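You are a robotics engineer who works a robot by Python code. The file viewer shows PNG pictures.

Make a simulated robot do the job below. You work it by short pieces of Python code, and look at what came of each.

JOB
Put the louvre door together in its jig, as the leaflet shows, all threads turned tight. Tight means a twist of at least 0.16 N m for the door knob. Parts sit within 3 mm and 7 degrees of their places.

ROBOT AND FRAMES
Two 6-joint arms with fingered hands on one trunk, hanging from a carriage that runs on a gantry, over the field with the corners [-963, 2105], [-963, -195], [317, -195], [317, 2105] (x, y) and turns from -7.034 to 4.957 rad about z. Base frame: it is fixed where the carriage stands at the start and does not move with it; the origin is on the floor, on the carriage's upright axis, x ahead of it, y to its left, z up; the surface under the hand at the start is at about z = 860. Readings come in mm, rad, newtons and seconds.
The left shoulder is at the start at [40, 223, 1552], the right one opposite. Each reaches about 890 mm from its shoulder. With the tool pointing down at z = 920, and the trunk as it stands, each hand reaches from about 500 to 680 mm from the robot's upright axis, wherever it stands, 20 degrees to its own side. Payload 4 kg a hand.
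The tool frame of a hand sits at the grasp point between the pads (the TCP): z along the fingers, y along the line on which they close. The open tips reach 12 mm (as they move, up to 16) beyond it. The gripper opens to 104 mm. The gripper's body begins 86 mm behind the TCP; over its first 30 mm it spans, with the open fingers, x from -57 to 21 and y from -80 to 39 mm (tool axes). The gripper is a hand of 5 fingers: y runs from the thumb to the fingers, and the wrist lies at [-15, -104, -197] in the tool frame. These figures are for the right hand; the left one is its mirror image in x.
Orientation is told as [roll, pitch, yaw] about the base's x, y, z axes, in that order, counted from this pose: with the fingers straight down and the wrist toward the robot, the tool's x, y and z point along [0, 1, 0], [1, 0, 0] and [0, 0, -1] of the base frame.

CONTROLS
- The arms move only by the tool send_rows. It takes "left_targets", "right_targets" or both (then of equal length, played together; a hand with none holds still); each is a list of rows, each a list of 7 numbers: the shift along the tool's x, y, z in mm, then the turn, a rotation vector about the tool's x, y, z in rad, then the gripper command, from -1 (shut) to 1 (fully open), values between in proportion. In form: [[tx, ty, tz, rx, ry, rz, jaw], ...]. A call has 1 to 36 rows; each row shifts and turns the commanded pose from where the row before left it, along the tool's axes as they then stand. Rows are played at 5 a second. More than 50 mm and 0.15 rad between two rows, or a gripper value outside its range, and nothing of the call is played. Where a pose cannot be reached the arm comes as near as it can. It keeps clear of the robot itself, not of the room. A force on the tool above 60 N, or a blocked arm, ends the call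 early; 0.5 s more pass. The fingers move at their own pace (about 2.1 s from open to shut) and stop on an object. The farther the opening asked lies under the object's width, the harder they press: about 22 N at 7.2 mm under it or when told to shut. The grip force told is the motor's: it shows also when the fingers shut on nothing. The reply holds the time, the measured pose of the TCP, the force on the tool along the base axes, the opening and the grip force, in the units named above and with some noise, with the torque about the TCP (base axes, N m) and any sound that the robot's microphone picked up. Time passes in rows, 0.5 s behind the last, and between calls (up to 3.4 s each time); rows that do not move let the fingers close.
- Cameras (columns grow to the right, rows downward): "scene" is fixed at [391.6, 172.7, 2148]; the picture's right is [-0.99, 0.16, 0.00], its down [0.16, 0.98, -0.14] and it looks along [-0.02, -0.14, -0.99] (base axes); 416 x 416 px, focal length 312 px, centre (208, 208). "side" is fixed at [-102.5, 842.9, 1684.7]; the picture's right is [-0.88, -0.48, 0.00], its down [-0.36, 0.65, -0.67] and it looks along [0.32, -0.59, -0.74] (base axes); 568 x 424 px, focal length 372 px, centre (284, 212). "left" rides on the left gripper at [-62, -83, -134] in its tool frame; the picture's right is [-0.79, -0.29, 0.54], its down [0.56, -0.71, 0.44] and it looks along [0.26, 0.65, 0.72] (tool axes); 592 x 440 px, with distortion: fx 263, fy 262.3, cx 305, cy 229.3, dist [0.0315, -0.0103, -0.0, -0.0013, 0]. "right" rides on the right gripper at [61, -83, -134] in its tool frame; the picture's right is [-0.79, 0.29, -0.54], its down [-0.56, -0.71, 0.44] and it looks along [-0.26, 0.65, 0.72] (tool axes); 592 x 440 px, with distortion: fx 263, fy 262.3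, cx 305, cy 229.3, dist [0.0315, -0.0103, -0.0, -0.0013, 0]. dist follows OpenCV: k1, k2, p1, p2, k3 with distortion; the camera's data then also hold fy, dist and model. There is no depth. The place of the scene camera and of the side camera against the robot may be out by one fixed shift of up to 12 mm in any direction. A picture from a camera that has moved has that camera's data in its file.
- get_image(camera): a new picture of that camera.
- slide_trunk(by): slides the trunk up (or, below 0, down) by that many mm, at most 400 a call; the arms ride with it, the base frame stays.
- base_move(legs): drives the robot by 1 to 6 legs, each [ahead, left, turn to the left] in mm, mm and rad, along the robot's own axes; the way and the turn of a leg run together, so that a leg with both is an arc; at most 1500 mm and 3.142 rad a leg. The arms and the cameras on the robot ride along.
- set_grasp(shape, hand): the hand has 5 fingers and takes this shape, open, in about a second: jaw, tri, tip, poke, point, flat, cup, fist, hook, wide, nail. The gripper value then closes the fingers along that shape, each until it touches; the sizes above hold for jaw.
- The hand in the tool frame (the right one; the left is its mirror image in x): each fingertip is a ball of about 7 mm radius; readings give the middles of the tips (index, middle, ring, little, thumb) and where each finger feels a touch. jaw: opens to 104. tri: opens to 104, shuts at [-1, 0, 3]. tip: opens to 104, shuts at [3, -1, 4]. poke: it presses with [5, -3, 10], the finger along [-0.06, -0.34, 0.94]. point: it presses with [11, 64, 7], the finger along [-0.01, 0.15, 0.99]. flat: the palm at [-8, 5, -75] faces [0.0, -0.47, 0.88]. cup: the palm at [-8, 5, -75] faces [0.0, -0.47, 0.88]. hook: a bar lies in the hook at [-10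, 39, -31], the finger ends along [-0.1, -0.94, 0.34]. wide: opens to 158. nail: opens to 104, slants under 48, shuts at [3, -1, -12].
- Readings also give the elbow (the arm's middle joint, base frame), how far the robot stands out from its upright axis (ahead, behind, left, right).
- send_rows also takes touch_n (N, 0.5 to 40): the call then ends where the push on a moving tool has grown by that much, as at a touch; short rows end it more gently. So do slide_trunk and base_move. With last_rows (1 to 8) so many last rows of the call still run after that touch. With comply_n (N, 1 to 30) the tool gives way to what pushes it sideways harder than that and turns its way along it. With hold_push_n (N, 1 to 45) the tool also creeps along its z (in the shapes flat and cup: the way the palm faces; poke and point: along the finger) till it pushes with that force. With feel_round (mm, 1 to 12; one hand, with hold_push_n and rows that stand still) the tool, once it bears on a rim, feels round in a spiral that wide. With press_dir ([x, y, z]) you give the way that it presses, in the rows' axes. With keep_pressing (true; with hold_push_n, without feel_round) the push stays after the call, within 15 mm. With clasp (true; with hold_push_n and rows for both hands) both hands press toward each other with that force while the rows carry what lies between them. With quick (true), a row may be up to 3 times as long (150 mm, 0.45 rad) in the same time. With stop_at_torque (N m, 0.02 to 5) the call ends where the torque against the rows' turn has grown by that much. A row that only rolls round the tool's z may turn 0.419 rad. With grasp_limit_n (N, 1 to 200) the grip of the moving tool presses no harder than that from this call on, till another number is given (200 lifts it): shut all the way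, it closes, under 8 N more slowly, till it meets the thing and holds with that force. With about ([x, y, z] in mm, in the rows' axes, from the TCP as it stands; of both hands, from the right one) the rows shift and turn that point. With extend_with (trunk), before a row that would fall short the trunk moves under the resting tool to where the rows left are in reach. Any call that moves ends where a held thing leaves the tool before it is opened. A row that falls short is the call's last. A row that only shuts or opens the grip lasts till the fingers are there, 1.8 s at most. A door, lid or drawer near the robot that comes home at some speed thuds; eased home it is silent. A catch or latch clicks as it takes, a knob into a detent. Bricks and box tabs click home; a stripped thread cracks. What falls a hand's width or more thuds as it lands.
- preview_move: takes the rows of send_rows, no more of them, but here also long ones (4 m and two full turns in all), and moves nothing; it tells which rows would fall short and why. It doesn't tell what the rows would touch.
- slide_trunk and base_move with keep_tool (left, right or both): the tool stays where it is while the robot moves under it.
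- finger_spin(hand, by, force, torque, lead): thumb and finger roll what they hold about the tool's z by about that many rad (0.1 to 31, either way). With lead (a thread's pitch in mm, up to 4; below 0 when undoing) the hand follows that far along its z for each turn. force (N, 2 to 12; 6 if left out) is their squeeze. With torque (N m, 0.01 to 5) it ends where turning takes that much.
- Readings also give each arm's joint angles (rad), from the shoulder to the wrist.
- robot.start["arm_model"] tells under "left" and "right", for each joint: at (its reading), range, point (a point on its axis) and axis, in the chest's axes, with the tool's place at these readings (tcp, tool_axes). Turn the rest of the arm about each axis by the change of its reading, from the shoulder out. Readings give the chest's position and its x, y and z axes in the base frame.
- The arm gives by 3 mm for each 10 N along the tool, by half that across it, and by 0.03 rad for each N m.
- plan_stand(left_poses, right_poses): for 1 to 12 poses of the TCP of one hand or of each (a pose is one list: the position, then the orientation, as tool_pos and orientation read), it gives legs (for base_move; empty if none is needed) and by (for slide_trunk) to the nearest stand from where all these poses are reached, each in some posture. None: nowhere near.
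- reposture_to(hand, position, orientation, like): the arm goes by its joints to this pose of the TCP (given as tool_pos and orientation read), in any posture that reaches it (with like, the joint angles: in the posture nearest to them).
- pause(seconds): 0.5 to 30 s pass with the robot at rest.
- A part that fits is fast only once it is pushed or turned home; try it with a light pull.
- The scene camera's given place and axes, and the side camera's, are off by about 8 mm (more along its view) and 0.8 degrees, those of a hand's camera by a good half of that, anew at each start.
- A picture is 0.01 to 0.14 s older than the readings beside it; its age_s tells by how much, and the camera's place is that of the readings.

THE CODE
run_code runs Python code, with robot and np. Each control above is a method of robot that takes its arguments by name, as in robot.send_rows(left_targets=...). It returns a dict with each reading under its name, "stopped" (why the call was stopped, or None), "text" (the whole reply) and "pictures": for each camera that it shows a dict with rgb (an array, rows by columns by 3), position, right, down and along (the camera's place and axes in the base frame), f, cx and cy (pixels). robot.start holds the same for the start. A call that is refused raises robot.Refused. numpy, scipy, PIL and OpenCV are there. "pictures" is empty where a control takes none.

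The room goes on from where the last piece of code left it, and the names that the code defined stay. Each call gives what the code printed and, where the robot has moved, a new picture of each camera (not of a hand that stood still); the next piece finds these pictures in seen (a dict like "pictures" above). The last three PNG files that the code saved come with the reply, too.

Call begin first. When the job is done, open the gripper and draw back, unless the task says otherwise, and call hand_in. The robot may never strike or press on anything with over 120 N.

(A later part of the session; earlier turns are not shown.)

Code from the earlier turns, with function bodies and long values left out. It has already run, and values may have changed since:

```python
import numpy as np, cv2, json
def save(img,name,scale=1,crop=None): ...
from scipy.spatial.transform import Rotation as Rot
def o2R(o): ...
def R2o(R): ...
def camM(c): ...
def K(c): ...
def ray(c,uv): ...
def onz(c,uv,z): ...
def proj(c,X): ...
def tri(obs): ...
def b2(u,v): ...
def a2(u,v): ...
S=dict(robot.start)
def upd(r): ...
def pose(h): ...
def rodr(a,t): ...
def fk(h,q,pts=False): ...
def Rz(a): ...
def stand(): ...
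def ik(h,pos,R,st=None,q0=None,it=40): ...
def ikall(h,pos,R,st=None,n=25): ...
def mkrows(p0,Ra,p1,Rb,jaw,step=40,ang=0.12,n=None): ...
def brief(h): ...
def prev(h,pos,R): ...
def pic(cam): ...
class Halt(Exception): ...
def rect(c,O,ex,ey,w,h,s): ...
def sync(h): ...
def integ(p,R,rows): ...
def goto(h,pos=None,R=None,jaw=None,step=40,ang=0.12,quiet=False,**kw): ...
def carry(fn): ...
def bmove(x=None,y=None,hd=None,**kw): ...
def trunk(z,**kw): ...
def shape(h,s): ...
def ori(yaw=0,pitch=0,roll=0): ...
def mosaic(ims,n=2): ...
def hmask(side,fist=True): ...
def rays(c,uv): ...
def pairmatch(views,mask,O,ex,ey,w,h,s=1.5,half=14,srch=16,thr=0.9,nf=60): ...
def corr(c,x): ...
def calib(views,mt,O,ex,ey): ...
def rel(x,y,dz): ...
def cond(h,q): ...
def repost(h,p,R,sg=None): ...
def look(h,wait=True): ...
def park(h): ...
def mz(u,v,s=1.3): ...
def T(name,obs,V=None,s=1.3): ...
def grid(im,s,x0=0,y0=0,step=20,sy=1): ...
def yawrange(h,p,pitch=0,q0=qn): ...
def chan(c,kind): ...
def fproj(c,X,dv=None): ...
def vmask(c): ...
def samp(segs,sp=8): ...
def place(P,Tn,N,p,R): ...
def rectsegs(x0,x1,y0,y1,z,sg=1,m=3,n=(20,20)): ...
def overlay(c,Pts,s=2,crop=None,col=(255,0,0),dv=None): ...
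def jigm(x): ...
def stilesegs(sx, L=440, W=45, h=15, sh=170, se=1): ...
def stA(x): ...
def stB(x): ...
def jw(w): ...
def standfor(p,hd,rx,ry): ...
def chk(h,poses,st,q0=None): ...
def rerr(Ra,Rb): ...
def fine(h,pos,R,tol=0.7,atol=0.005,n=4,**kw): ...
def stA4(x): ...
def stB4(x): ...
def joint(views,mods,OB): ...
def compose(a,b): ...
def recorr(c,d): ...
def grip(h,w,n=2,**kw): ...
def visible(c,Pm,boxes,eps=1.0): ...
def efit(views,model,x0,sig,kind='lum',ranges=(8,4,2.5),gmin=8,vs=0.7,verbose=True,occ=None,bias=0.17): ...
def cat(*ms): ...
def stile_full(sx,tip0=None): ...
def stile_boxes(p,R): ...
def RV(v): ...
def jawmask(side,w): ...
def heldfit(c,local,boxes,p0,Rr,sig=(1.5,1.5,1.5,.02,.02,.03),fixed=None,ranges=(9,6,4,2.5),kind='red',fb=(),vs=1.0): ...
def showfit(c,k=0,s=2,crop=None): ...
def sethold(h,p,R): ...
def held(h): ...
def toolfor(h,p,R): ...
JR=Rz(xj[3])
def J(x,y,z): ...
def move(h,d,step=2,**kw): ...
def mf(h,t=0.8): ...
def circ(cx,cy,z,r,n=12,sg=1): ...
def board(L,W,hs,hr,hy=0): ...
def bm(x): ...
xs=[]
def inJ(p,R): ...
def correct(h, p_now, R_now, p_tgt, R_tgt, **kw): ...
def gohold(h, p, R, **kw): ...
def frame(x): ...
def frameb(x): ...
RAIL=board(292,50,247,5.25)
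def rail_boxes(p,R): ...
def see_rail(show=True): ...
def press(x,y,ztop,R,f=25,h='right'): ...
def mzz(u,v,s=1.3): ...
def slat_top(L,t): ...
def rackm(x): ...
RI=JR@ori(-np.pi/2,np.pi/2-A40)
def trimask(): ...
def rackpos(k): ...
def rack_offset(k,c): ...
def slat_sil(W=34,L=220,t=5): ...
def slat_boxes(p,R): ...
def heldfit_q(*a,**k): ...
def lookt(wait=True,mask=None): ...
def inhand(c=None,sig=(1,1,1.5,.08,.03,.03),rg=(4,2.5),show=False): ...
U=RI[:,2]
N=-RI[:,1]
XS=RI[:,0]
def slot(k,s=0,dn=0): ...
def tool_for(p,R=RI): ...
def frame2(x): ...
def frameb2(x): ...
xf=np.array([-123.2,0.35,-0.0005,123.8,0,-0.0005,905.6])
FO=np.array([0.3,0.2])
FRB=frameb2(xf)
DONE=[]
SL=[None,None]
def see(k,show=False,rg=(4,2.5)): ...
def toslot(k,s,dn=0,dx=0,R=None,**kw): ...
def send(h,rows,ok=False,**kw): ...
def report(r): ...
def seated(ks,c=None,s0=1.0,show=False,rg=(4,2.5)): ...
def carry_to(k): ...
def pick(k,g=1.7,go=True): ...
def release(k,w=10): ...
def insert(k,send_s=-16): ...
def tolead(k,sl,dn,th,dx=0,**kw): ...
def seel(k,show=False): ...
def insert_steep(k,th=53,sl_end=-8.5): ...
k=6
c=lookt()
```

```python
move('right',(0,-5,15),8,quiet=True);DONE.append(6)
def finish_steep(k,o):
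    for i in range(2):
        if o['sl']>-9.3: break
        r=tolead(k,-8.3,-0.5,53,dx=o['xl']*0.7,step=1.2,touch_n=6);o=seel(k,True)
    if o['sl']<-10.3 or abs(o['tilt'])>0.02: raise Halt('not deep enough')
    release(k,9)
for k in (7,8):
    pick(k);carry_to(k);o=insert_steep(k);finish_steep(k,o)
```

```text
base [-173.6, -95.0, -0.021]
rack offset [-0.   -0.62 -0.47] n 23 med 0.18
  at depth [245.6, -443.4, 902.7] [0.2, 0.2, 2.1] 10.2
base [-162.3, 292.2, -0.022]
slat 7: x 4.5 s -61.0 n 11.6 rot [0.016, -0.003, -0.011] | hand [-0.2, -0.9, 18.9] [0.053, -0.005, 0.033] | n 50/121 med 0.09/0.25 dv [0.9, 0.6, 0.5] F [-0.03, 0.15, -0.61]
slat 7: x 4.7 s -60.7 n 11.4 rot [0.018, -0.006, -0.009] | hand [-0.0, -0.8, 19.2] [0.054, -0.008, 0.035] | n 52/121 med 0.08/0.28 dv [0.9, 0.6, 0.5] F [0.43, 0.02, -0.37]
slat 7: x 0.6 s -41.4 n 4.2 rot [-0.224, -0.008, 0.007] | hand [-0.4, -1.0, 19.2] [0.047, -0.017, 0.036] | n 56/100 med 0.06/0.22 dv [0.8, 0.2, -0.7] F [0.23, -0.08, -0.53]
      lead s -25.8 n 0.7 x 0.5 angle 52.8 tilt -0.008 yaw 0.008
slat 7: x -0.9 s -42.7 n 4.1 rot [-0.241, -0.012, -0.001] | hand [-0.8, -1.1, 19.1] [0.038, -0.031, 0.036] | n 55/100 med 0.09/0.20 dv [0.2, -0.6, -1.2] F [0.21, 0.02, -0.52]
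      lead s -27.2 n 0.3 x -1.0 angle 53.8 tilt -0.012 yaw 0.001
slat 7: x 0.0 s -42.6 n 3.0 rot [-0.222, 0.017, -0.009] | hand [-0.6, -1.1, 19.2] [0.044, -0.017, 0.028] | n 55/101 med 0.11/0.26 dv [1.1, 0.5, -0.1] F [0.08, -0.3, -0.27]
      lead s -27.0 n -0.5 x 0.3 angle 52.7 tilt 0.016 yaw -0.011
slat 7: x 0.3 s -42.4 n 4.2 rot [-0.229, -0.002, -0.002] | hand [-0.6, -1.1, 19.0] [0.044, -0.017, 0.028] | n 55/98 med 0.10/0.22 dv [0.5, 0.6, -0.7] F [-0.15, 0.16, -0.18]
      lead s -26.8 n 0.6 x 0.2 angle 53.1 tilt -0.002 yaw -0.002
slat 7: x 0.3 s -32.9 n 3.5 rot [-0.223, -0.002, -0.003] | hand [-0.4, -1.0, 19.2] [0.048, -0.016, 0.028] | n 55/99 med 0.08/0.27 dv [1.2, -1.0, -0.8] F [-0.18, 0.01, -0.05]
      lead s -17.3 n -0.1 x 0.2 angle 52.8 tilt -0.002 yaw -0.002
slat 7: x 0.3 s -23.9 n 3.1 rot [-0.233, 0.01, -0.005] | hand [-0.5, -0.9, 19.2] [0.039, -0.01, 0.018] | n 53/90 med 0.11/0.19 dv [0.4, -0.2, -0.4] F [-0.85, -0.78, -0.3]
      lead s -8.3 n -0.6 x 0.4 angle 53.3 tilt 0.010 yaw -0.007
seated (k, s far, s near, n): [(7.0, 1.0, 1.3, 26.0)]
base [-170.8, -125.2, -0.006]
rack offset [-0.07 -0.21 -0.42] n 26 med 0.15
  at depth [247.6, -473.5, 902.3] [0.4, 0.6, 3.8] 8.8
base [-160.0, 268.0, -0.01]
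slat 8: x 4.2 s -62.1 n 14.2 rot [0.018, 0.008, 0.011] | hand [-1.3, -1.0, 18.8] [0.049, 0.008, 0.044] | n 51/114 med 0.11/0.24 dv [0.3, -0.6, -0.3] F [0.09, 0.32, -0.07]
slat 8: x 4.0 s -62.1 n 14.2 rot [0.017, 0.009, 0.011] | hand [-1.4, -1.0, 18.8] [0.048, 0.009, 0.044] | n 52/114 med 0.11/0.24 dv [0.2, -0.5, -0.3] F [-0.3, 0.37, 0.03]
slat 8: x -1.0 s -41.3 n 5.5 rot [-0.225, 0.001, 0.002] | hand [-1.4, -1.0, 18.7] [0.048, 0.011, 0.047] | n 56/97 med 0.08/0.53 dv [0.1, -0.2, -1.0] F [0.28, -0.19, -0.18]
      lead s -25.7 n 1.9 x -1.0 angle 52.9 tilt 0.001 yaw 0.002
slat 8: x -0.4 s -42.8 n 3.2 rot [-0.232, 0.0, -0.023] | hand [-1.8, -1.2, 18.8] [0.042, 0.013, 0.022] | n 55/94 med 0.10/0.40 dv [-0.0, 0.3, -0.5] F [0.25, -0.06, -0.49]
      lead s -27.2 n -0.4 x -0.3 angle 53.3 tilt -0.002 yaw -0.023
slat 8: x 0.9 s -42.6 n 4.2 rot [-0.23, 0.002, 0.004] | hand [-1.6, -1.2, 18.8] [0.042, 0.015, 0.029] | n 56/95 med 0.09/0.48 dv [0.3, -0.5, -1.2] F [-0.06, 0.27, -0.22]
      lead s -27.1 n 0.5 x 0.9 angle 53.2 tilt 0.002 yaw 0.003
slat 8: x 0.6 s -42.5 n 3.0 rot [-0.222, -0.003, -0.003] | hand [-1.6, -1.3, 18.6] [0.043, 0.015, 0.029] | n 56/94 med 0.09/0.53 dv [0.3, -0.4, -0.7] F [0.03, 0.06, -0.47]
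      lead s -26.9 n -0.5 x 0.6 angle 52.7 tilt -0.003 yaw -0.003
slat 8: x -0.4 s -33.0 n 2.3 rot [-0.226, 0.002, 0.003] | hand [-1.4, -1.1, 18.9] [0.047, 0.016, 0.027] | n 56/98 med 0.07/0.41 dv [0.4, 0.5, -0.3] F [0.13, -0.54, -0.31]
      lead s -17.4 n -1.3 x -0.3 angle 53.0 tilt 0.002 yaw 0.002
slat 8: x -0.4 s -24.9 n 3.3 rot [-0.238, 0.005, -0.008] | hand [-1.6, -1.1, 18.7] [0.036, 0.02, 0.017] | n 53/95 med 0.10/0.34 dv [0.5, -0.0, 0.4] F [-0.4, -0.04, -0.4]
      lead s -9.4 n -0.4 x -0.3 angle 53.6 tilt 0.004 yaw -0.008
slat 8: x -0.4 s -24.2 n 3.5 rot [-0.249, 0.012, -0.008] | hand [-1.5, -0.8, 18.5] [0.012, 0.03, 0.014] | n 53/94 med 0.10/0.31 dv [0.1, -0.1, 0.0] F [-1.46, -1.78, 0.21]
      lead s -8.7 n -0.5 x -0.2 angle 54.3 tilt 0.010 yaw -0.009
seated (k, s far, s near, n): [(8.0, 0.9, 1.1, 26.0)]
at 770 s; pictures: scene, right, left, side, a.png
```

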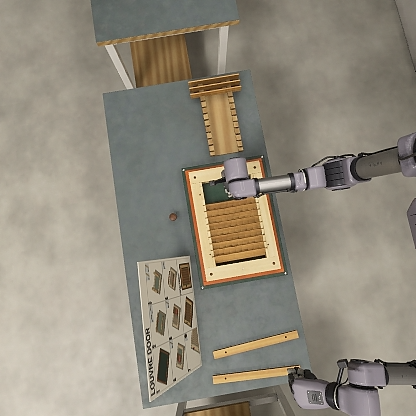

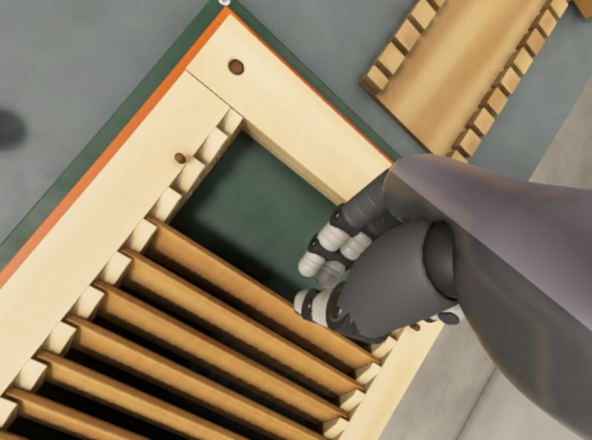

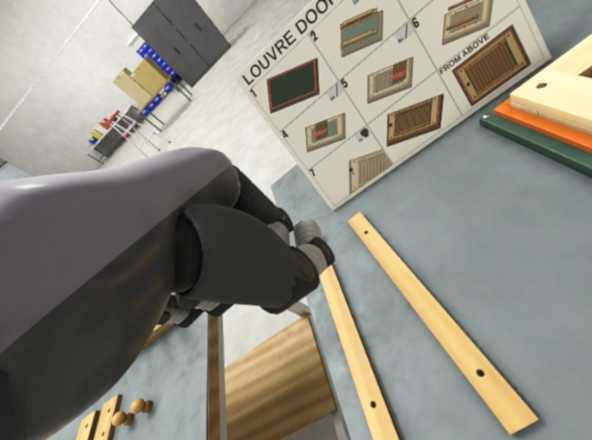

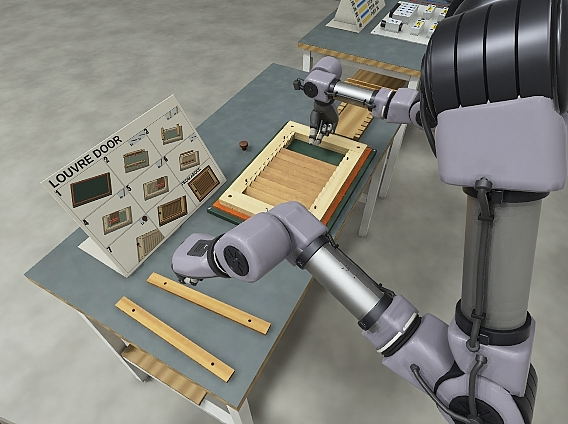

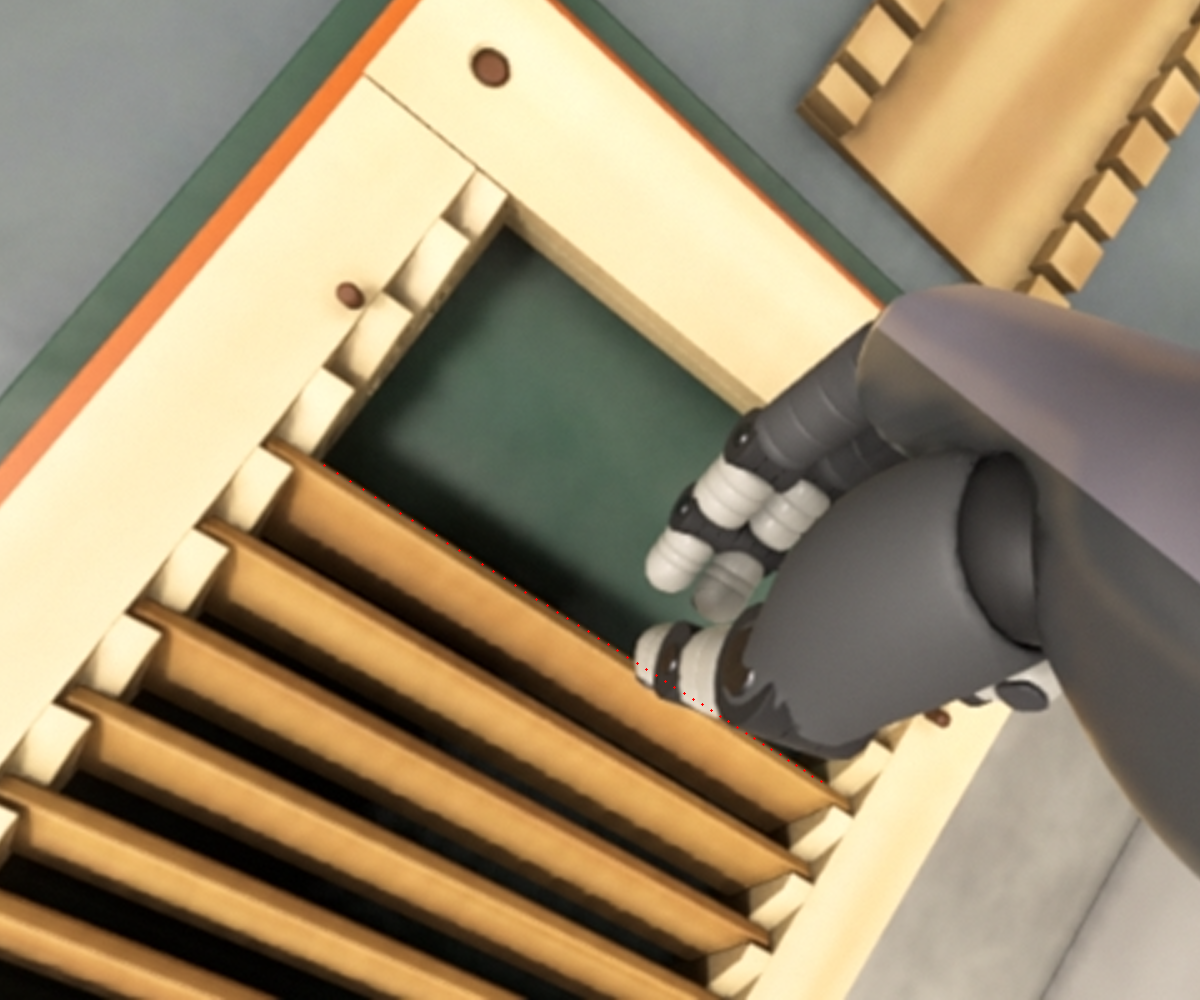

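```python
c=lookt()
def frame3(x): return cat(frame(np.r_[x[:6],905.6]),place(*RAIL,J(x[6],x[7],905.7),JR@Rz(x[8])),place(*RAIL,J(0,195.3,905.7),JR))
x3=efit([c],frame3,np.r_[xf[:6],0.5,-195.2,0],[.3,.3,.001,.2,.2,.001,1,1,.003],'red',ranges=(3,2.5),occ=lambda x:FRB+[b for j in DONE for b in slat_boxes(slot(j,1.2),RI)],vs=1)
FRAME=frame3(np.r_[xf[:6],x3[6:]])
for k in (9,10):
    pick(k);carry_to(k);o=insert_steep(k);finish_steep(k,o)
```

```text
fit [-123.2473, 0.0959, -0.0005, 123.9125, 0.0284, 0.0002, 1.0043, -196.0454, 0.0016] 
  sd [0.216, 0.167, 0.001, 0.101, 0.136, 0.001, 0.12, 0.225, 0.002] n [103] med 0.10 dv [1.0, -0.3, -0.8]
base [-170.7, -158.9, -0.012]
rack offset [-0.05 -0.56 -0.21] n 24 med 0.21
  at depth [246.4, -500.3, 901.4] [0.5, -0.6, 1.1] 8.6
base [-162.4, 244.2, -0.015]
slat 9: x 4.5 s -60.4 n 14.6 rot [0.005, 0.007, 0.032] | hand [-0.3, 0.1, 18.4] [0.032, 0.014, 0.068] | n 56/100 med 0.10/0.16 dv [0.9, -0.7, 0.2] F [0.35, -0.01, -0.31]
slat 9: x 4.3 s -60.4 n 14.6 rot [0.004, 0.007, 0.032] | hand [-0.4, 0.1, 18.4] [0.031, 0.014, 0.067] | n 56/110 med 0.14/0.20 dv [0.8, -0.7, -0.0] F [0.09, -0.15, -0.61]
slat 9: x 0.1 s -42.3 n 3.6 rot [-0.213, 0.001, -0.009] | hand [-0.3, 0.2, 18.4] [0.041, 0.016, 0.058] | n 56/92 med 0.08/0.21 dv [-0.5, -0.9, 1.0] F [-0.13, 0.11, -0.17]
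      lead s -26.7 n 0.2 x 0.1 angle 52.2 tilt -0.000 yaw -0.009
slat 9: x -1.2 s -43.4 n 3.4 rot [-0.219, 0.001, -0.019] | hand [-0.5, 0.2, 18.5] [0.045, 0.015, 0.041] | n 55/89 med 0.09/0.20 dv [0.6, -1.6, 0.5] F [0.06, -0.3, -0.41]
      lead s -27.8 n -0.1 x -1.1 angle 52.6 tilt -0.001 yaw -0.019
slat 9: x 0.5 s -42.1 n 3.7 rot [-0.229, -0.002, 0.003] | hand [-0.4, 0.2, 18.6] [0.047, 0.015, 0.041] | n 55/90 med 0.09/0.21 dv [1.0, -0.5, 0.1] F [0.41, -0.21, -0.18]
      lead s -26.5 n 0.1 x 0.5 angle 53.1 tilt -0.002 yaw 0.003
slat 9: x 0.2 s -42.8 n 3.0 rot [-0.23, -0.002, 0.003] | hand [-0.4, 0.2, 18.6] [0.047, 0.014, 0.041] | n 55/89 med 0.10/0.17 dv [0.4, -0.8, -0.3] F [-0.01, 0.06, -0.46]
      lead s -27.2 n -0.6 x 0.2 angle 53.2 tilt -0.002 yaw 0.003
slat 9: x 0.2 s -32.1 n 3.7 rot [-0.22, 0.002, -0.003] | hand [-0.4, 0.3, 18.7] [0.05, 0.011, 0.042] | n 55/91 med 0.10/0.20 dv [0.4, -1.2, 0.8] F [0.51, 0.07, -0.69]
      lead s -16.5 n 0.2 x 0.2 angle 52.6 tilt 0.001 yaw -0.003
slat 9: x 0.3 s -24.6 n 3.1 rot [-0.241, 0.004, -0.004] | hand [-0.1, 0.5, 18.7] [0.039, 0.015, 0.041] | n 53/90 med 0.07/0.21 dv [0.8, -0.1, -0.1] F [-0.66, -1.69, 0.21]
      lead s -9.0 n -0.7 x 0.4 angle 53.8 tilt 0.004 yaw -0.004
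seated (k, s far, s near, n): [(9.0, 0.3, 0.5, 27.0)]
base [-169.9, -194.3, -0.006]
rack offset [-0.65 -0.59 -0.28] n 17 med 0.08
  at depth [246.2, -529.1, 902.7] [-1.0, 0.7, 4.3] 9.2
base [-165.3, 214.6, -0.003]
slat 10: x 2.3 s -63.9 n 14.4 rot [0.005, -0.0, -0.015] | hand [-0.7, 0.0, 17.9] [0.033, 0.009, 0.019] | n 53/106 med 0.12/0.24 dv [0.6, -0.3, -0.4] F [0.19, 0.3, -0.31]
slat 10: x 2.1 s -63.9 n 14.5 rot [0.003, 0.001, -0.016] | hand [-0.8, -0.0, 17.8] [0.031, 0.011, 0.017] | n 52/106 med 0.12/0.23 dv [0.5, -0.2, -0.3] F [-0.06, -0.05, -0.49]
slat 10: x 0.2 s -42.6 n 4.7 rot [-0.224, 0.012, -0.005] | hand [-1.0, -0.2, 17.7] [0.032, 0.02, 0.014] | n 54/90 med 0.08/0.18 dv [0.5, -0.7, 0.0] F [-0.41, -0.12, -0.24]
      lead s -27.0 n 1.1 x 0.4 angle 52.8 tilt 0.011 yaw -0.007
slat 10: x 0.5 s -43.3 n 3.4 rot [-0.224, 0.007, -0.001] | hand [-1.1, -0.2, 17.6] [0.031, 0.022, 0.013] | n 54/91 med 0.09/0.22 dv [0.6, -0.4, 0.3] F [-0.29, 0.21, -0.19]
      lead s -27.7 n -0.2 x 0.6 angle 52.8 tilt 0.007 yaw -0.002
slat 10: x -0.1 s -43.5 n 3.4 rot [-0.236, -0.003, 0.009] | hand [-1.1, -0.4, 17.3] [0.027, 0.023, 0.024] | n 55/90 med 0.12/0.20 dv [0.8, 0.1, 0.4] F [-0.48, 0.15, -0.41]
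      lead s -28.0 n -0.4 x -0.1 angle 53.5 tilt -0.002 yaw 0.009
slat 10: x -0.2 s -41.9 n 3.9 rot [-0.228, 0.004, 0.004] | hand [-1.0, -0.4, 17.4] [0.028, 0.023, 0.024] | n 55/91 med 0.10/0.21 dv [0.5, -0.9, 0.6] F [-0.03, -0.05, -0.32]
      lead s -26.3 n 0.3 x -0.2 angle 53.1 tilt 0.004 yaw 0.003
slat 10: x 0.3 s -32.9 n 3.5 rot [-0.236, -0.005, -0.0] | hand [-1.0, -0.4, 17.1] [0.02, 0.021, 0.027] | n 55/89 med 0.09/0.19 dv [1.2, -0.1, 0.7] F [-0.41, 0.13, -0.18]
      lead s -17.3 n -0.2 x 0.2 angle 53.5 tilt -0.005 yaw 0.000
slat 10: x 0.1 s -24.9 n 3.4 rot [-0.232, 0.013, -0.009] | hand [-0.9, -0.4, 16.8] [0.015, 0.039, 0.021] | n 52/89 med 0.10/0.20 dv [0.8, -0.3, -0.2] F [-1.04, -0.96, 0.03]
      lead s -9.3 n -0.3 x 0.4 angle 53.3 tilt 0.012 yaw -0.010
slat 10: x 0.1 s -24.8 n 3.3 rot [-0.22, 0.014, -0.009] | hand [-0.7, -0.5, 16.6] [0.015, 0.052, 0.011] | n 52/90 med 0.08/0.20 dv [1.2, 0.2, 0.4] F [-0.38, -2.1, 1.69]
      lead s -9.2 n -0.2 x 0.3 angle 52.6 tilt 0.013 yaw -0.011
seated (k, s far, s near, n): [(10.0, 0.8, 1.1, 26.0)]
at 839 s; pictures: scene, right, left, side, a.png
```

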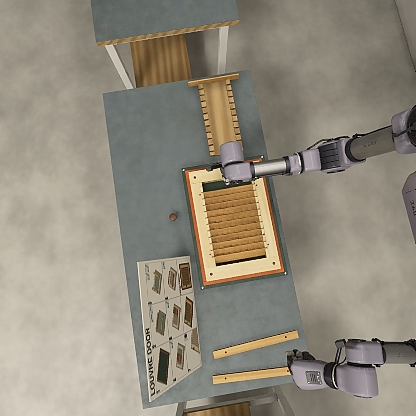

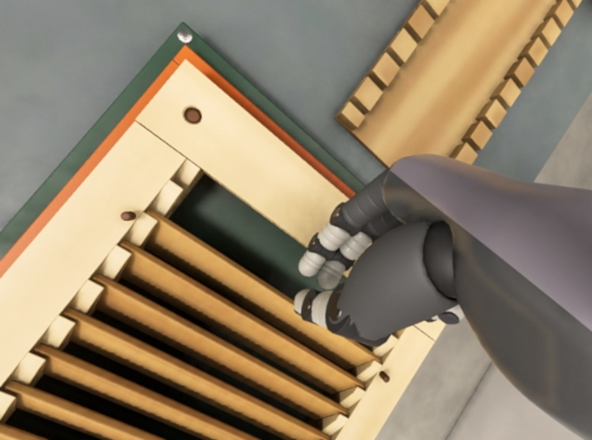

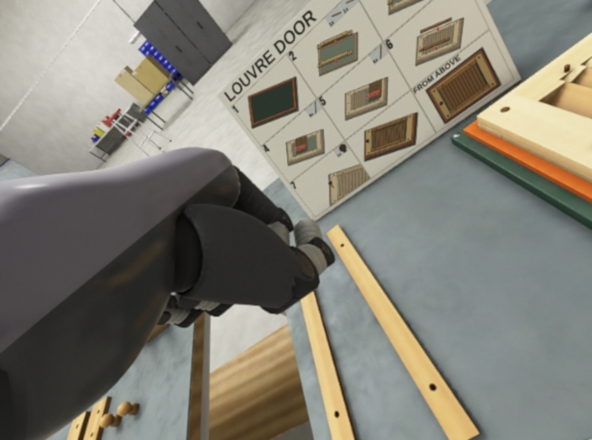

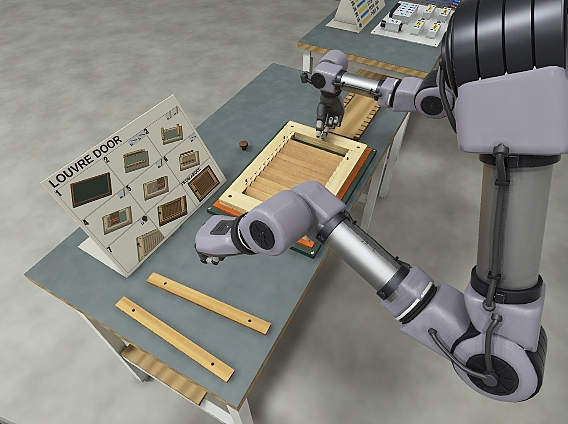

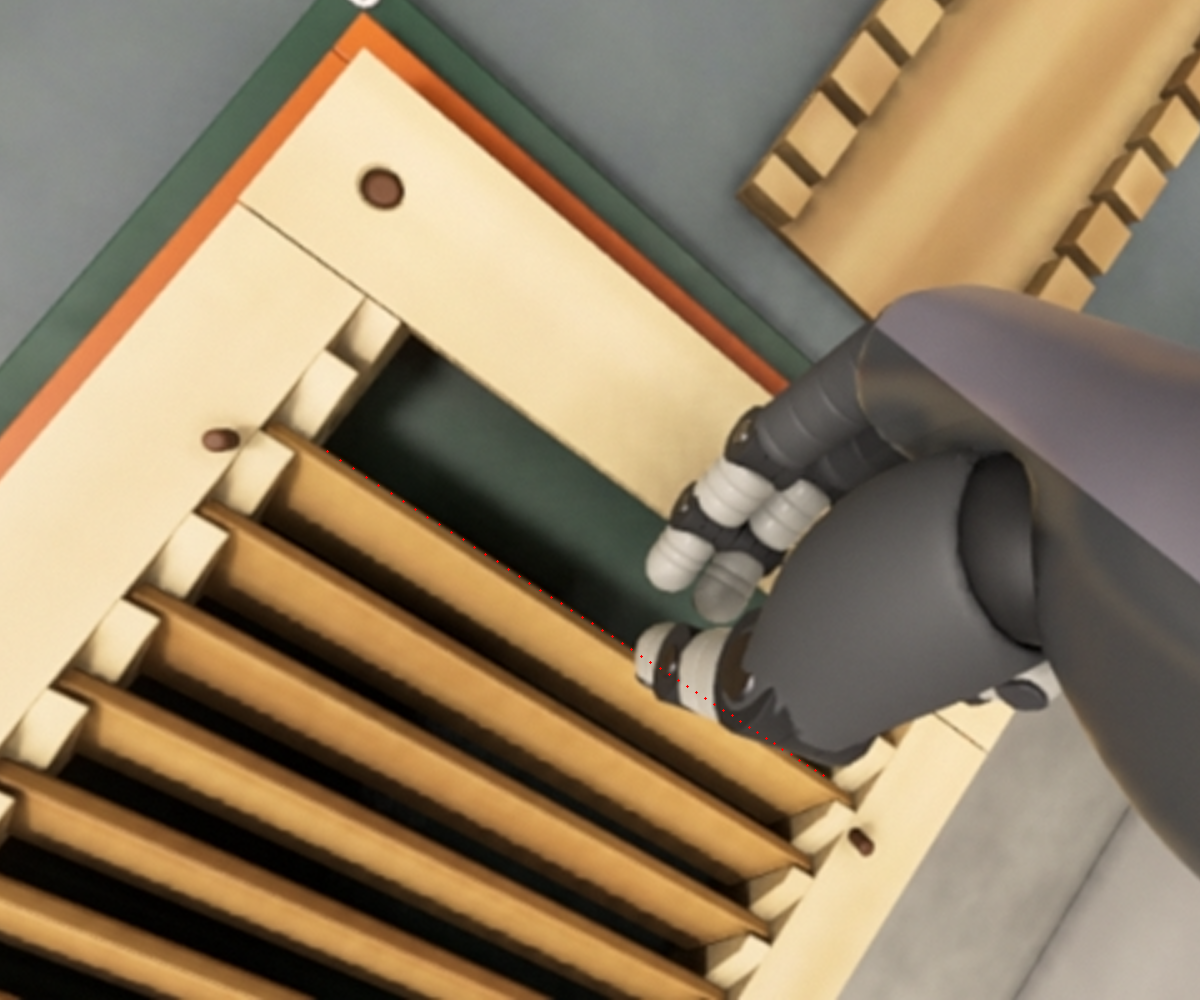

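```python
k=11;pick(k,g=0.7);carry_to(k);o=insert_steep(k,53,-9.0)
```

```text
base [-172.7, -191.4, -0.008]
rack offset [ 0.03  0.64 -0.38] n 9 med 0.06
  at depth [248.1, -557.3, 901.7] [0.3, -0.2, -0.1] 10.8
base [-164.2, 183.5, -0.01]
slat 11: x 2.0 s -62.2 n 17.0 rot [0.027, -0.003, 0.021] | hand [-2.1, -0.3, 19.6] [0.053, 0.004, 0.056] | n 42/93 med 0.12/0.31 dv [-0.2, -1.1, -0.7] F [-0.12, 0.25, -0.13]
slat 11: x 2.0 s -62.2 n 17.0 rot [0.024, -0.002, 0.021] | hand [-2.1, -0.3, 19.6] [0.05, 0.005, 0.055] | n 42/93 med 0.12/0.30 dv [-0.2, -1.0, -0.8] F [-0.37, -0.07, -0.22]
slat 11: x 0.1 s -43.7 n 3.7 rot [-0.219, 0.003, -0.012] | hand [-2.2, -0.4, 19.4] [0.059, 0.011, 0.049] | n 56/86 med 0.10/0.27 dv [0.9, -0.4, 0.5] F [0.26, -0.13, -0.41]
      lead s -28.1 n 0.2 x 0.2 angle 52.5 tilt 0.002 yaw -0.012
slat 11: x 0.1 s -42.3 n 3.2 rot [-0.226, 0.001, 0.001] | hand [-2.2, -0.3, 19.4] [0.06, 0.011, 0.049] | n 56/82 med 0.09/0.29 dv [0.5, -0.1, 0.1] F [0.2, -0.47, 0.17]
      lead s -26.7 n -0.4 x 0.1 angle 52.9 tilt 0.001 yaw 0.001
slat 11: x 0.3 s -31.9 n 4.2 rot [-0.23, 0.009, -0.002] | hand [-2.0, -0.5, 19.4] [0.056, 0.019, 0.048] | n 56/75 med 0.10/0.24 dv [0.5, -0.7, -0.5] F [-0.19, 0.05, -0.55]
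      lead s -16.3 n 0.5 x 0.4 angle 53.2 tilt 0.009 yaw -0.003
slat 11: x -0.3 s -24.3 n 2.9 rot [-0.22, 0.008, -0.005] | hand [-1.9, -0.7, 19.2] [0.064, 0.029, 0.046] | n 54/76 med 0.11/0.23 dv [0.2, -0.4, -0.3] F [-1.01, -0.96, 0.66]
      lead s -8.7 n -0.6 x -0.1 angle 52.6 tilt 0.007 yaw -0.006
at 868 s; pictures: scene, right, left, side, a.png
```

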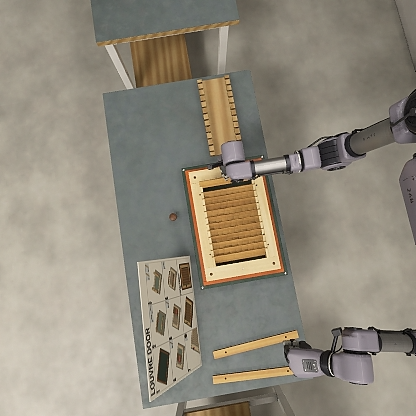

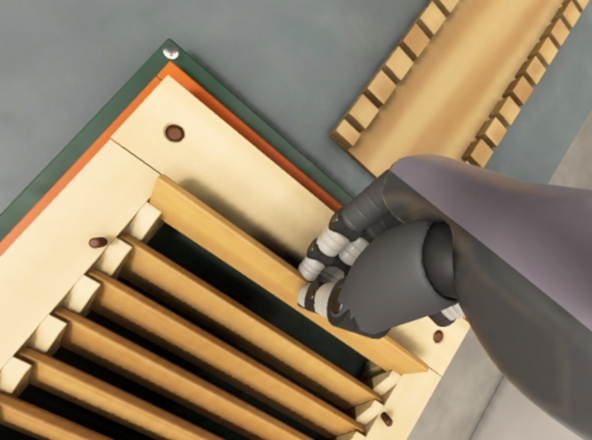

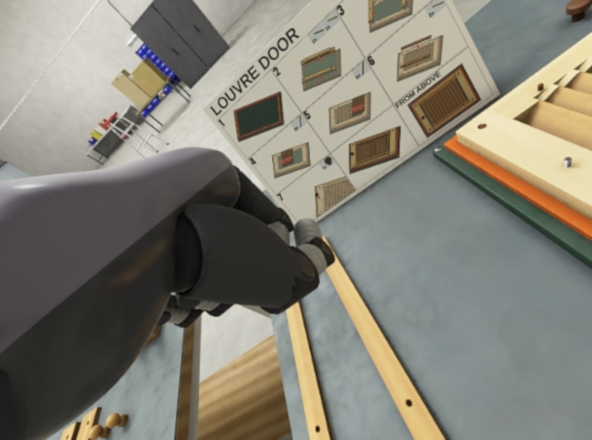

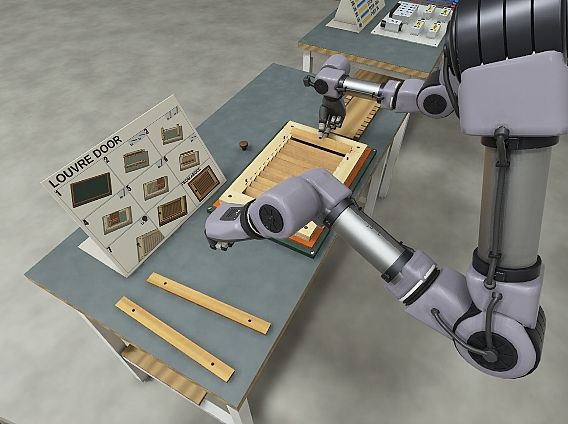

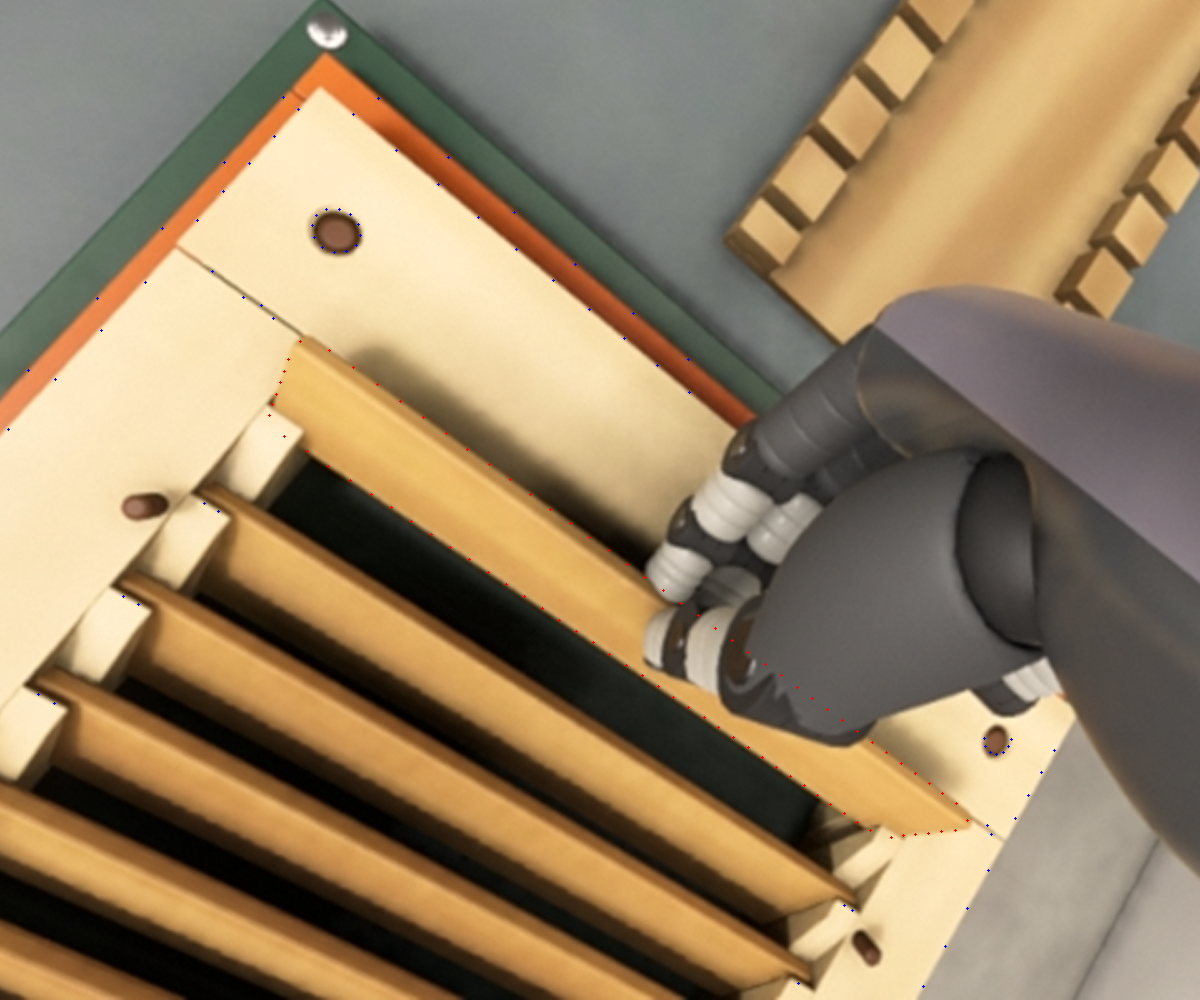

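```python
release(11,8)
move('right',(0,0,70),20,quiet=True)
goto('right',(230,30,1030),ori(-np.pi/2,0.7),quiet=True)
c1=lookt()
goto('right',(230,130,1030),ori(-np.pi/2,0.7),quiet=True)
c2=lookt()
save(np.vstack([rect(c_,J(150,225,904),-JR[:,1],-JR[:,0],450,300,3) for c_ in (c1,c2)]),'b.png')
```

```text
seated (k, s far, s near, n): [(11.0, 1.1, 2.4, 28.0)]
right hand would fall short: row 5 (row 5: the arm would meet the robot's body; short by 29.0 mm and 0.017 rad; no clear posture reaches the last pose from here; it does with the tool turned by [0.262, 0.0, 0.0] rad about the base axes; with extend_with the robot looks for a place from which the rows are in reach)
right fingertips at the last pose, as now bent (base frame): [[238.0, 25.0, 1034.0], [222.0, 25.0, 1034.0], [206.0, -2.0, 1091.0], [190.0, -4.0, 1097.0], [231.0, 41.0, 1050.0]]
Traceback (most recent call last):
  File "code82", line 4, in <module>
    goto('right',(230,30,1030),ori(-np.pi/2,0.7),quiet=True)
    ~~~~^^^^^^^^^^^^^^^^^^^^^^^^^^^^^^^^^^^^^^^^^^^^^^^^^^^^
  File "code10", line 29, in goto
    if not t.startswith('every row'): print(t); raise Halt('preview')
                                                ^^^^^^^^^^^^^^^^^^^^^
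Halt: preview
at 872 s; pictures: scene, right, side, a.png
```

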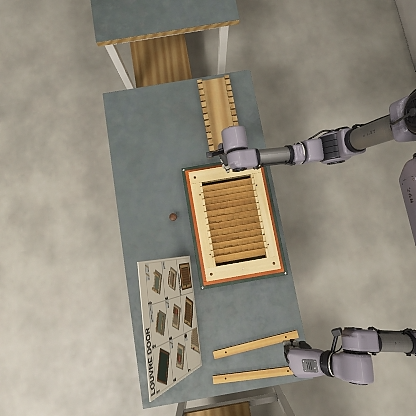

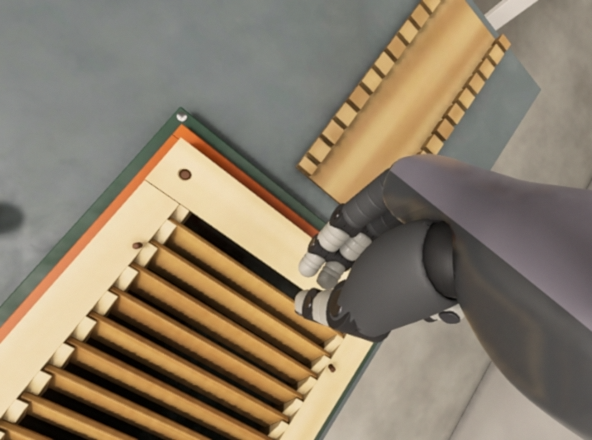

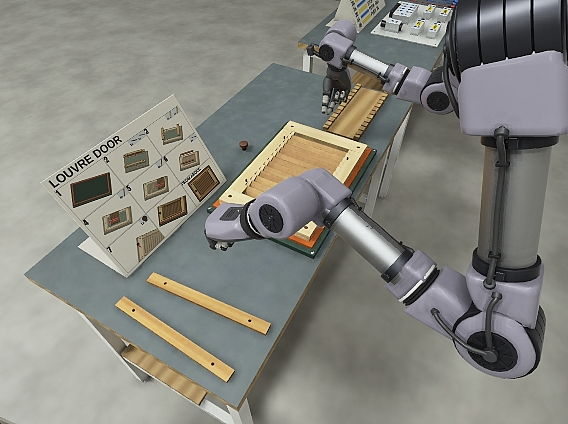

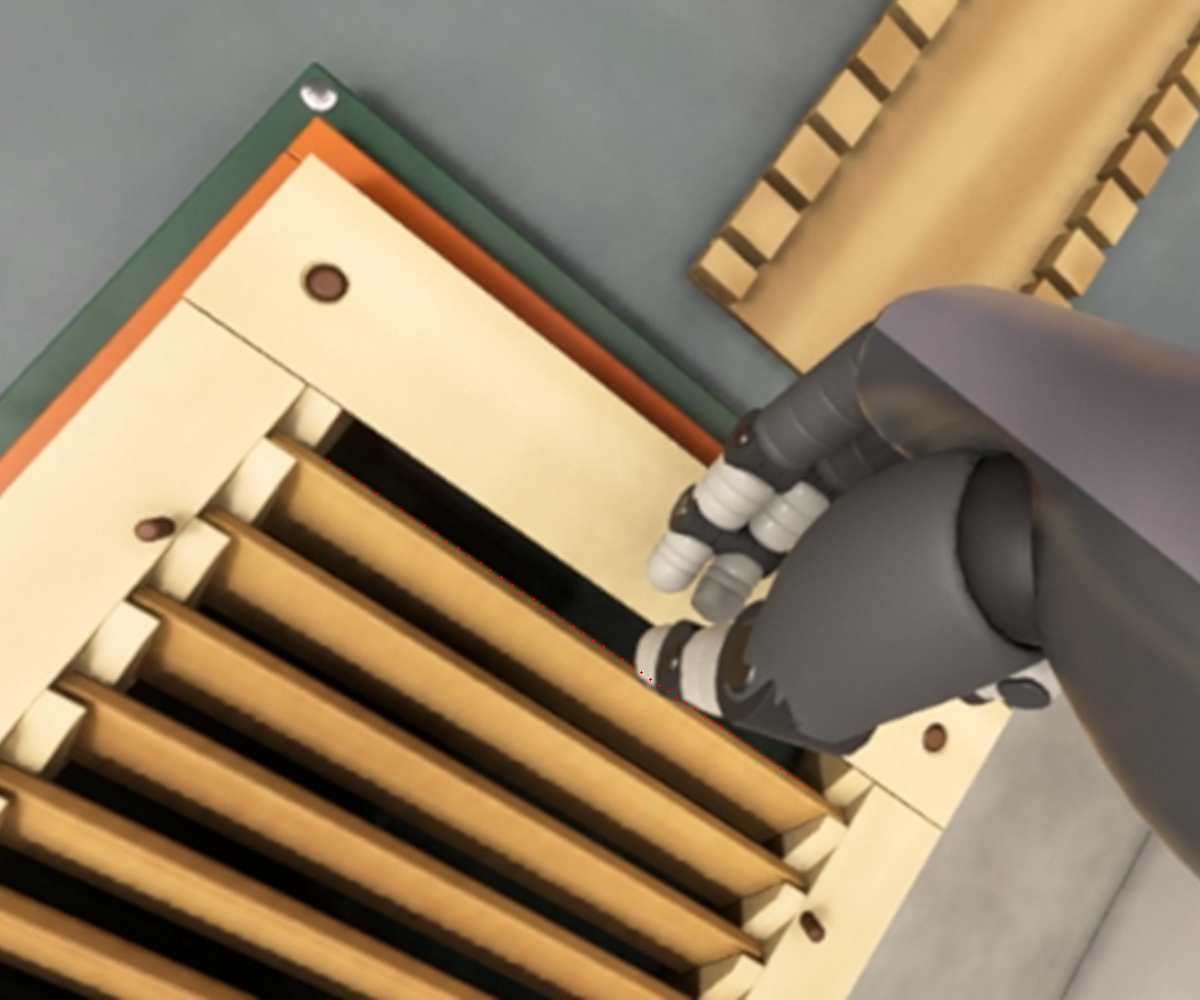

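```python
bmove(-165,360,0);trunk(1560)
DV=[]
for p,y,pt in [((250,-30,1010),-np.pi/2,0.7),((250,90,1010),-np.pi/2,0.7),((300,40,1020),0,0.5),((220,0,1000),0.2,0.6),((280,80,1010),1.3,0.5),((280,-60,1010),1.3,0.5)]:
    try:
        goto('right',p,ori(y,pt),quiet=True);c=lookt()
        efit([c],lambda x:FRAME,[0.],[1.],'red',ranges=(4,2.5),occ=lambda x:FRB+[b for j in DONE for b in slat_boxes(slot(j,1.2),RI)],vs=1.,verbose=False)
        c['position']=c['position']+efit.dv[0];print(efit.dv[0],np.median(abs(efit.e)));DV.append(c)
    except Halt: print('skip')
save(np.vstack([rect(c_,J(150,225,904),-JR[:,1],-JR[:,0],450,300,2.6) for c_ in DV[:2]]),'b.png')
def blob(c,X,rad=12,thr=0.62):
    u,v=fproj(c,np.array(X)[None])[0];u0,v0=int(round(u)),int(round(v))
    if not(rad<u0<592-rad and rad<v0<440-rad) or vmask(c)[v0-rad:v0+rad+1,u0-rad:u0+rad+1].min()==0: return None
    a=np.asarray(c['rgb']).astype(float)[v0-rad:v0+rad+1,u0-rad:u0+rad+1]
    m=((a[...,1]<150)&(a[...,0]>1.22*a[...,1])&(a[...,2]>0.62*a[...,1])).astype(np.uint8)
    n,lab,st,ce=cv2.connectedComponentsWithStats(m)
    if n<2: return None
    i=1+np.argmax(st[1:,4]);return ce[i]+[u0-rad,v0-rad]
DW={}
for sx in(-1,1):
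    for sy in(-1,1):
        X=J(115*sx,120*sy,910);ob=[(c,blob(c,X)) for c in DV];ob=[o for o in ob if o[1] is not None]
        Y,e=tri(ob);DW[sx,sy]=JR.T@(Y-J(0,0,0));print(sx,sy,DW[sx,sy],e)
```

```text
base [-168.6, 356.8, 0.004]
chest [-168.6, 358.8, 1559.0]
[ 1.06 -0.86  0.15] 0.1292577212963442
[ 0.31 -0.76  0.06] 0.15589662712679056
[ 0.27  0.08 -0.1 ] 0.2119347665484993
[-0.39 -0.65  0.75] 0.23779642007801768
[-0.39  0.32  0.11] 0.10369081126207708
[-0.5  -0.51  0.33] 0.17096167179560173
-1 -1 [-114.62 -120.1   912.6 ] [0.14 0.06 0.17]
-1 1 [-114.72  120.32  912.85] [0.13 0.2  0.35 0.4 ]
1 -1 [ 115.67 -120.64  911.39] [0.24 0.24]
1 1 [113.16 124.28 907.55] [ 3.78  4.35  4.02 11.39]
at 888 s; pictures: scene, right, left, side, b.png
```

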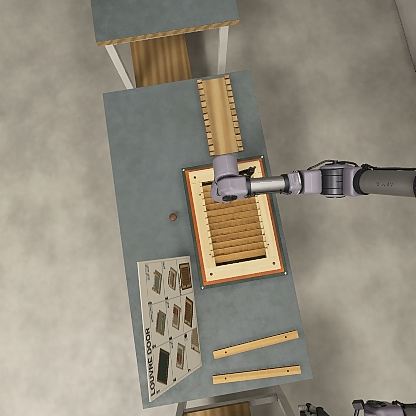

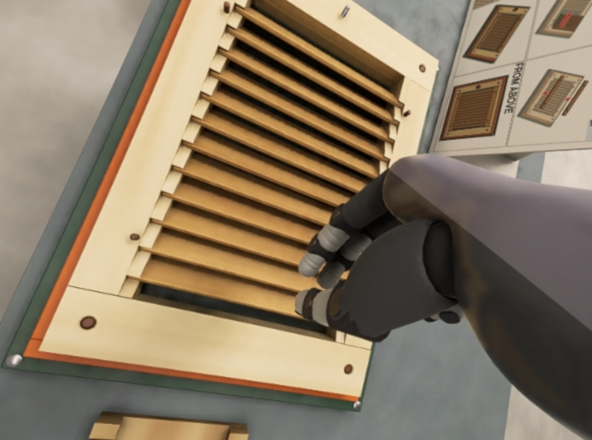

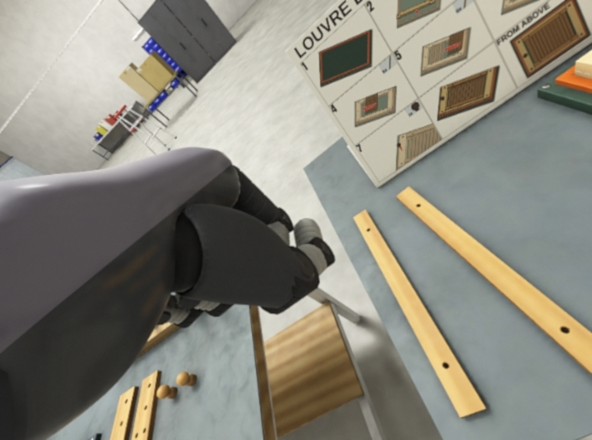

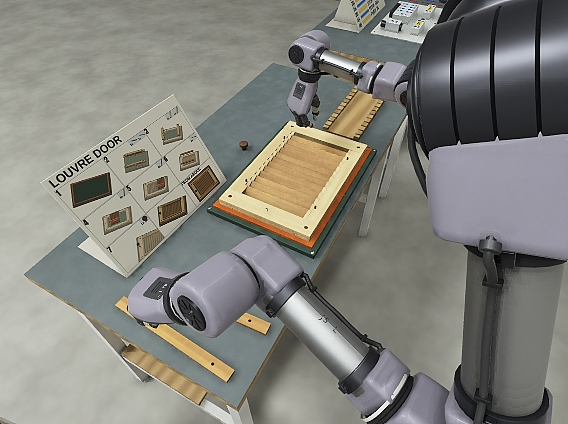

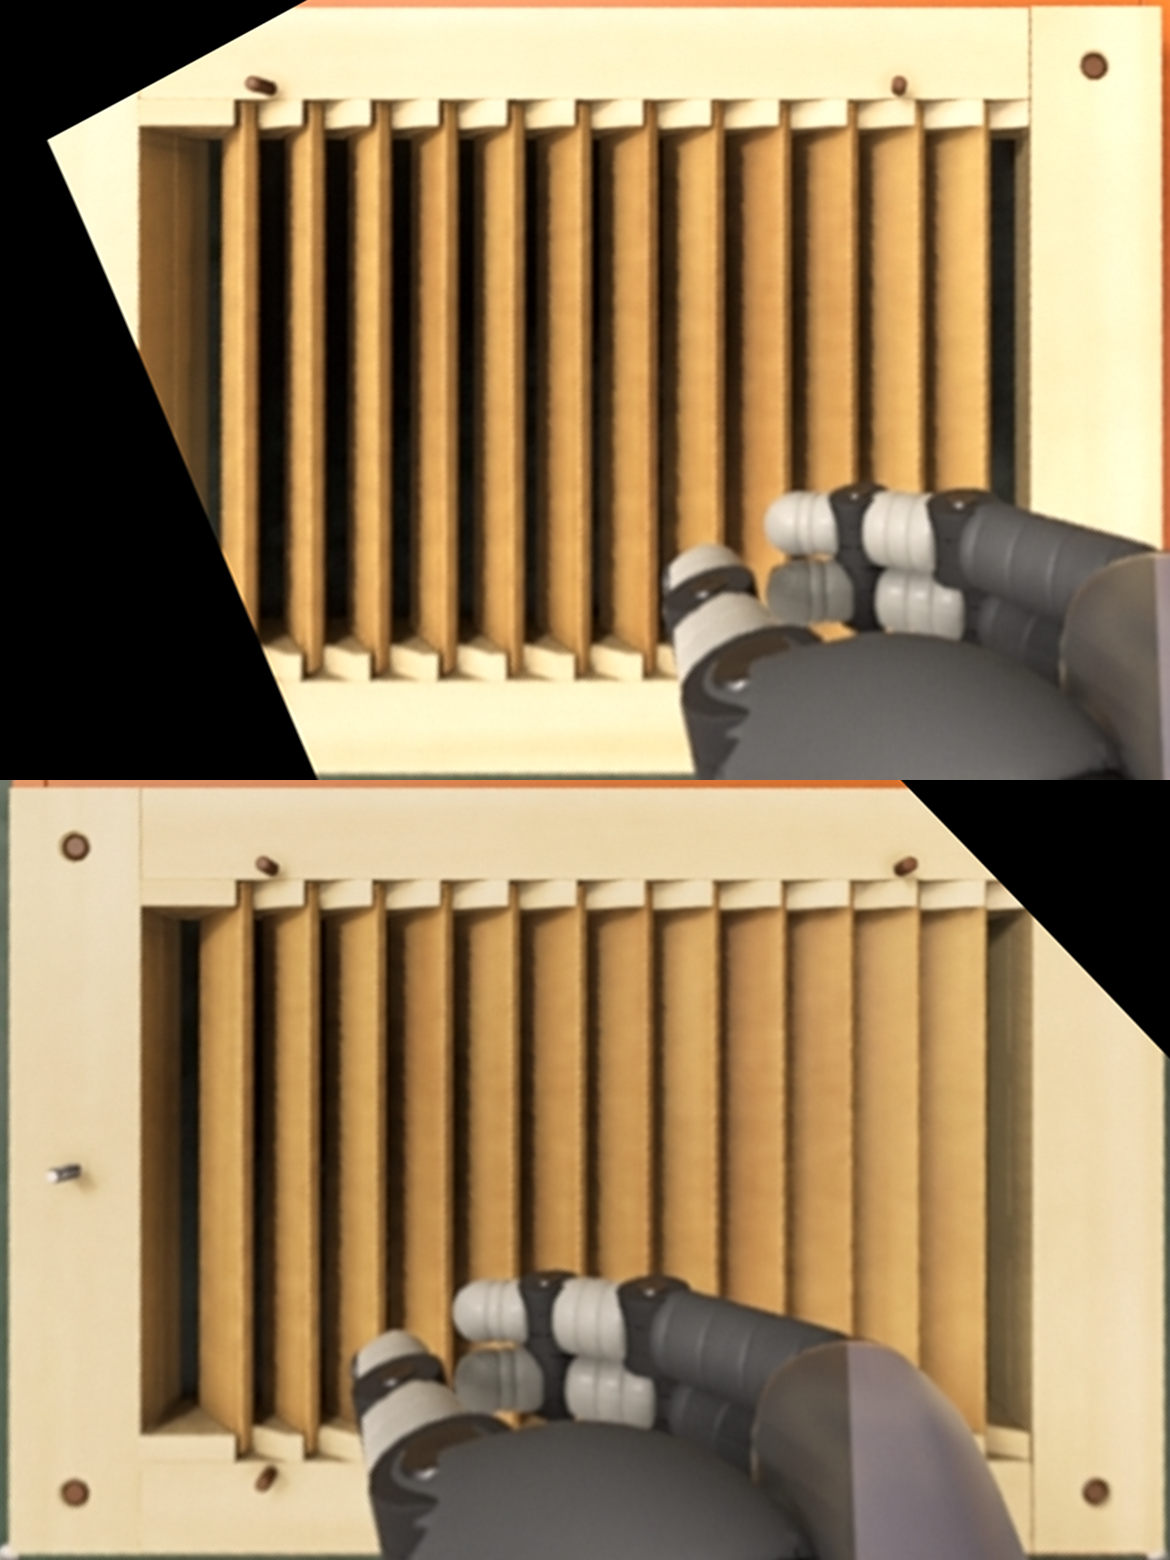

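```python
STRIP=board(336,28,240,3.25)
def strip_boxes(p,R): return [(p+R@[0,0,-5],R,np.array([167.7,13.7,4.7]))]
def over_strip(x):
    goto('right',rel(420,-300,0)*[1,1,0]+[0,0,1000],ori(stand()[2]+0.7),quiet=True)
    b=standfor(x,0.9,420,-300);bmove(b[0],b[1]);bmove(*b)
    Rg=ori(x[3]+np.pi/2)
    goto('right',(x[0],x[1],stand()[3]-600),Rg,jaw=jw(42),quiet=True)
    trunk(1510);goto('right',(x[0],x[1],897),Rg,step=10,quiet=True)
    c=lookt(mask=jawmask('right',42))
    p,R=heldfit(c,STRIP,strip_boxes,np.r_[x[:2],868.3],Rz(x[3]),sig=(3,3,.5,.001,.001,.02),ranges=(7,4,2.5))
    print(p,Rot.from_matrix(R).as_rotvec().round(4).tolist(),'tool',c['tool'][0]);save(overlay(c,heldfit.pts),'a.png')
    return p,R,c
p1,R1,c=over_strip(xs[0])
```

```text
base [-223.8, 402.1, 0.002]
base [-221.7, 403.1, 0.889]
chest [-223.8, 403.0, 1509.8]
fit [0.8091, 1.1036, -0.6287, -0.0, 0.0007, 0.0001] 
  sd [0.126, 0.076, 0.12, 0.001, 0.001, 0.001] n [66] med 0.09 dv [-0.0, -0.0, 0.0]
[271.77 545.16 867.67] [-0.0, 0.0007, 0.07] tool [269.85 547.64 906.01]
at 898 s; pictures: scene, right, left, side, a.png
```

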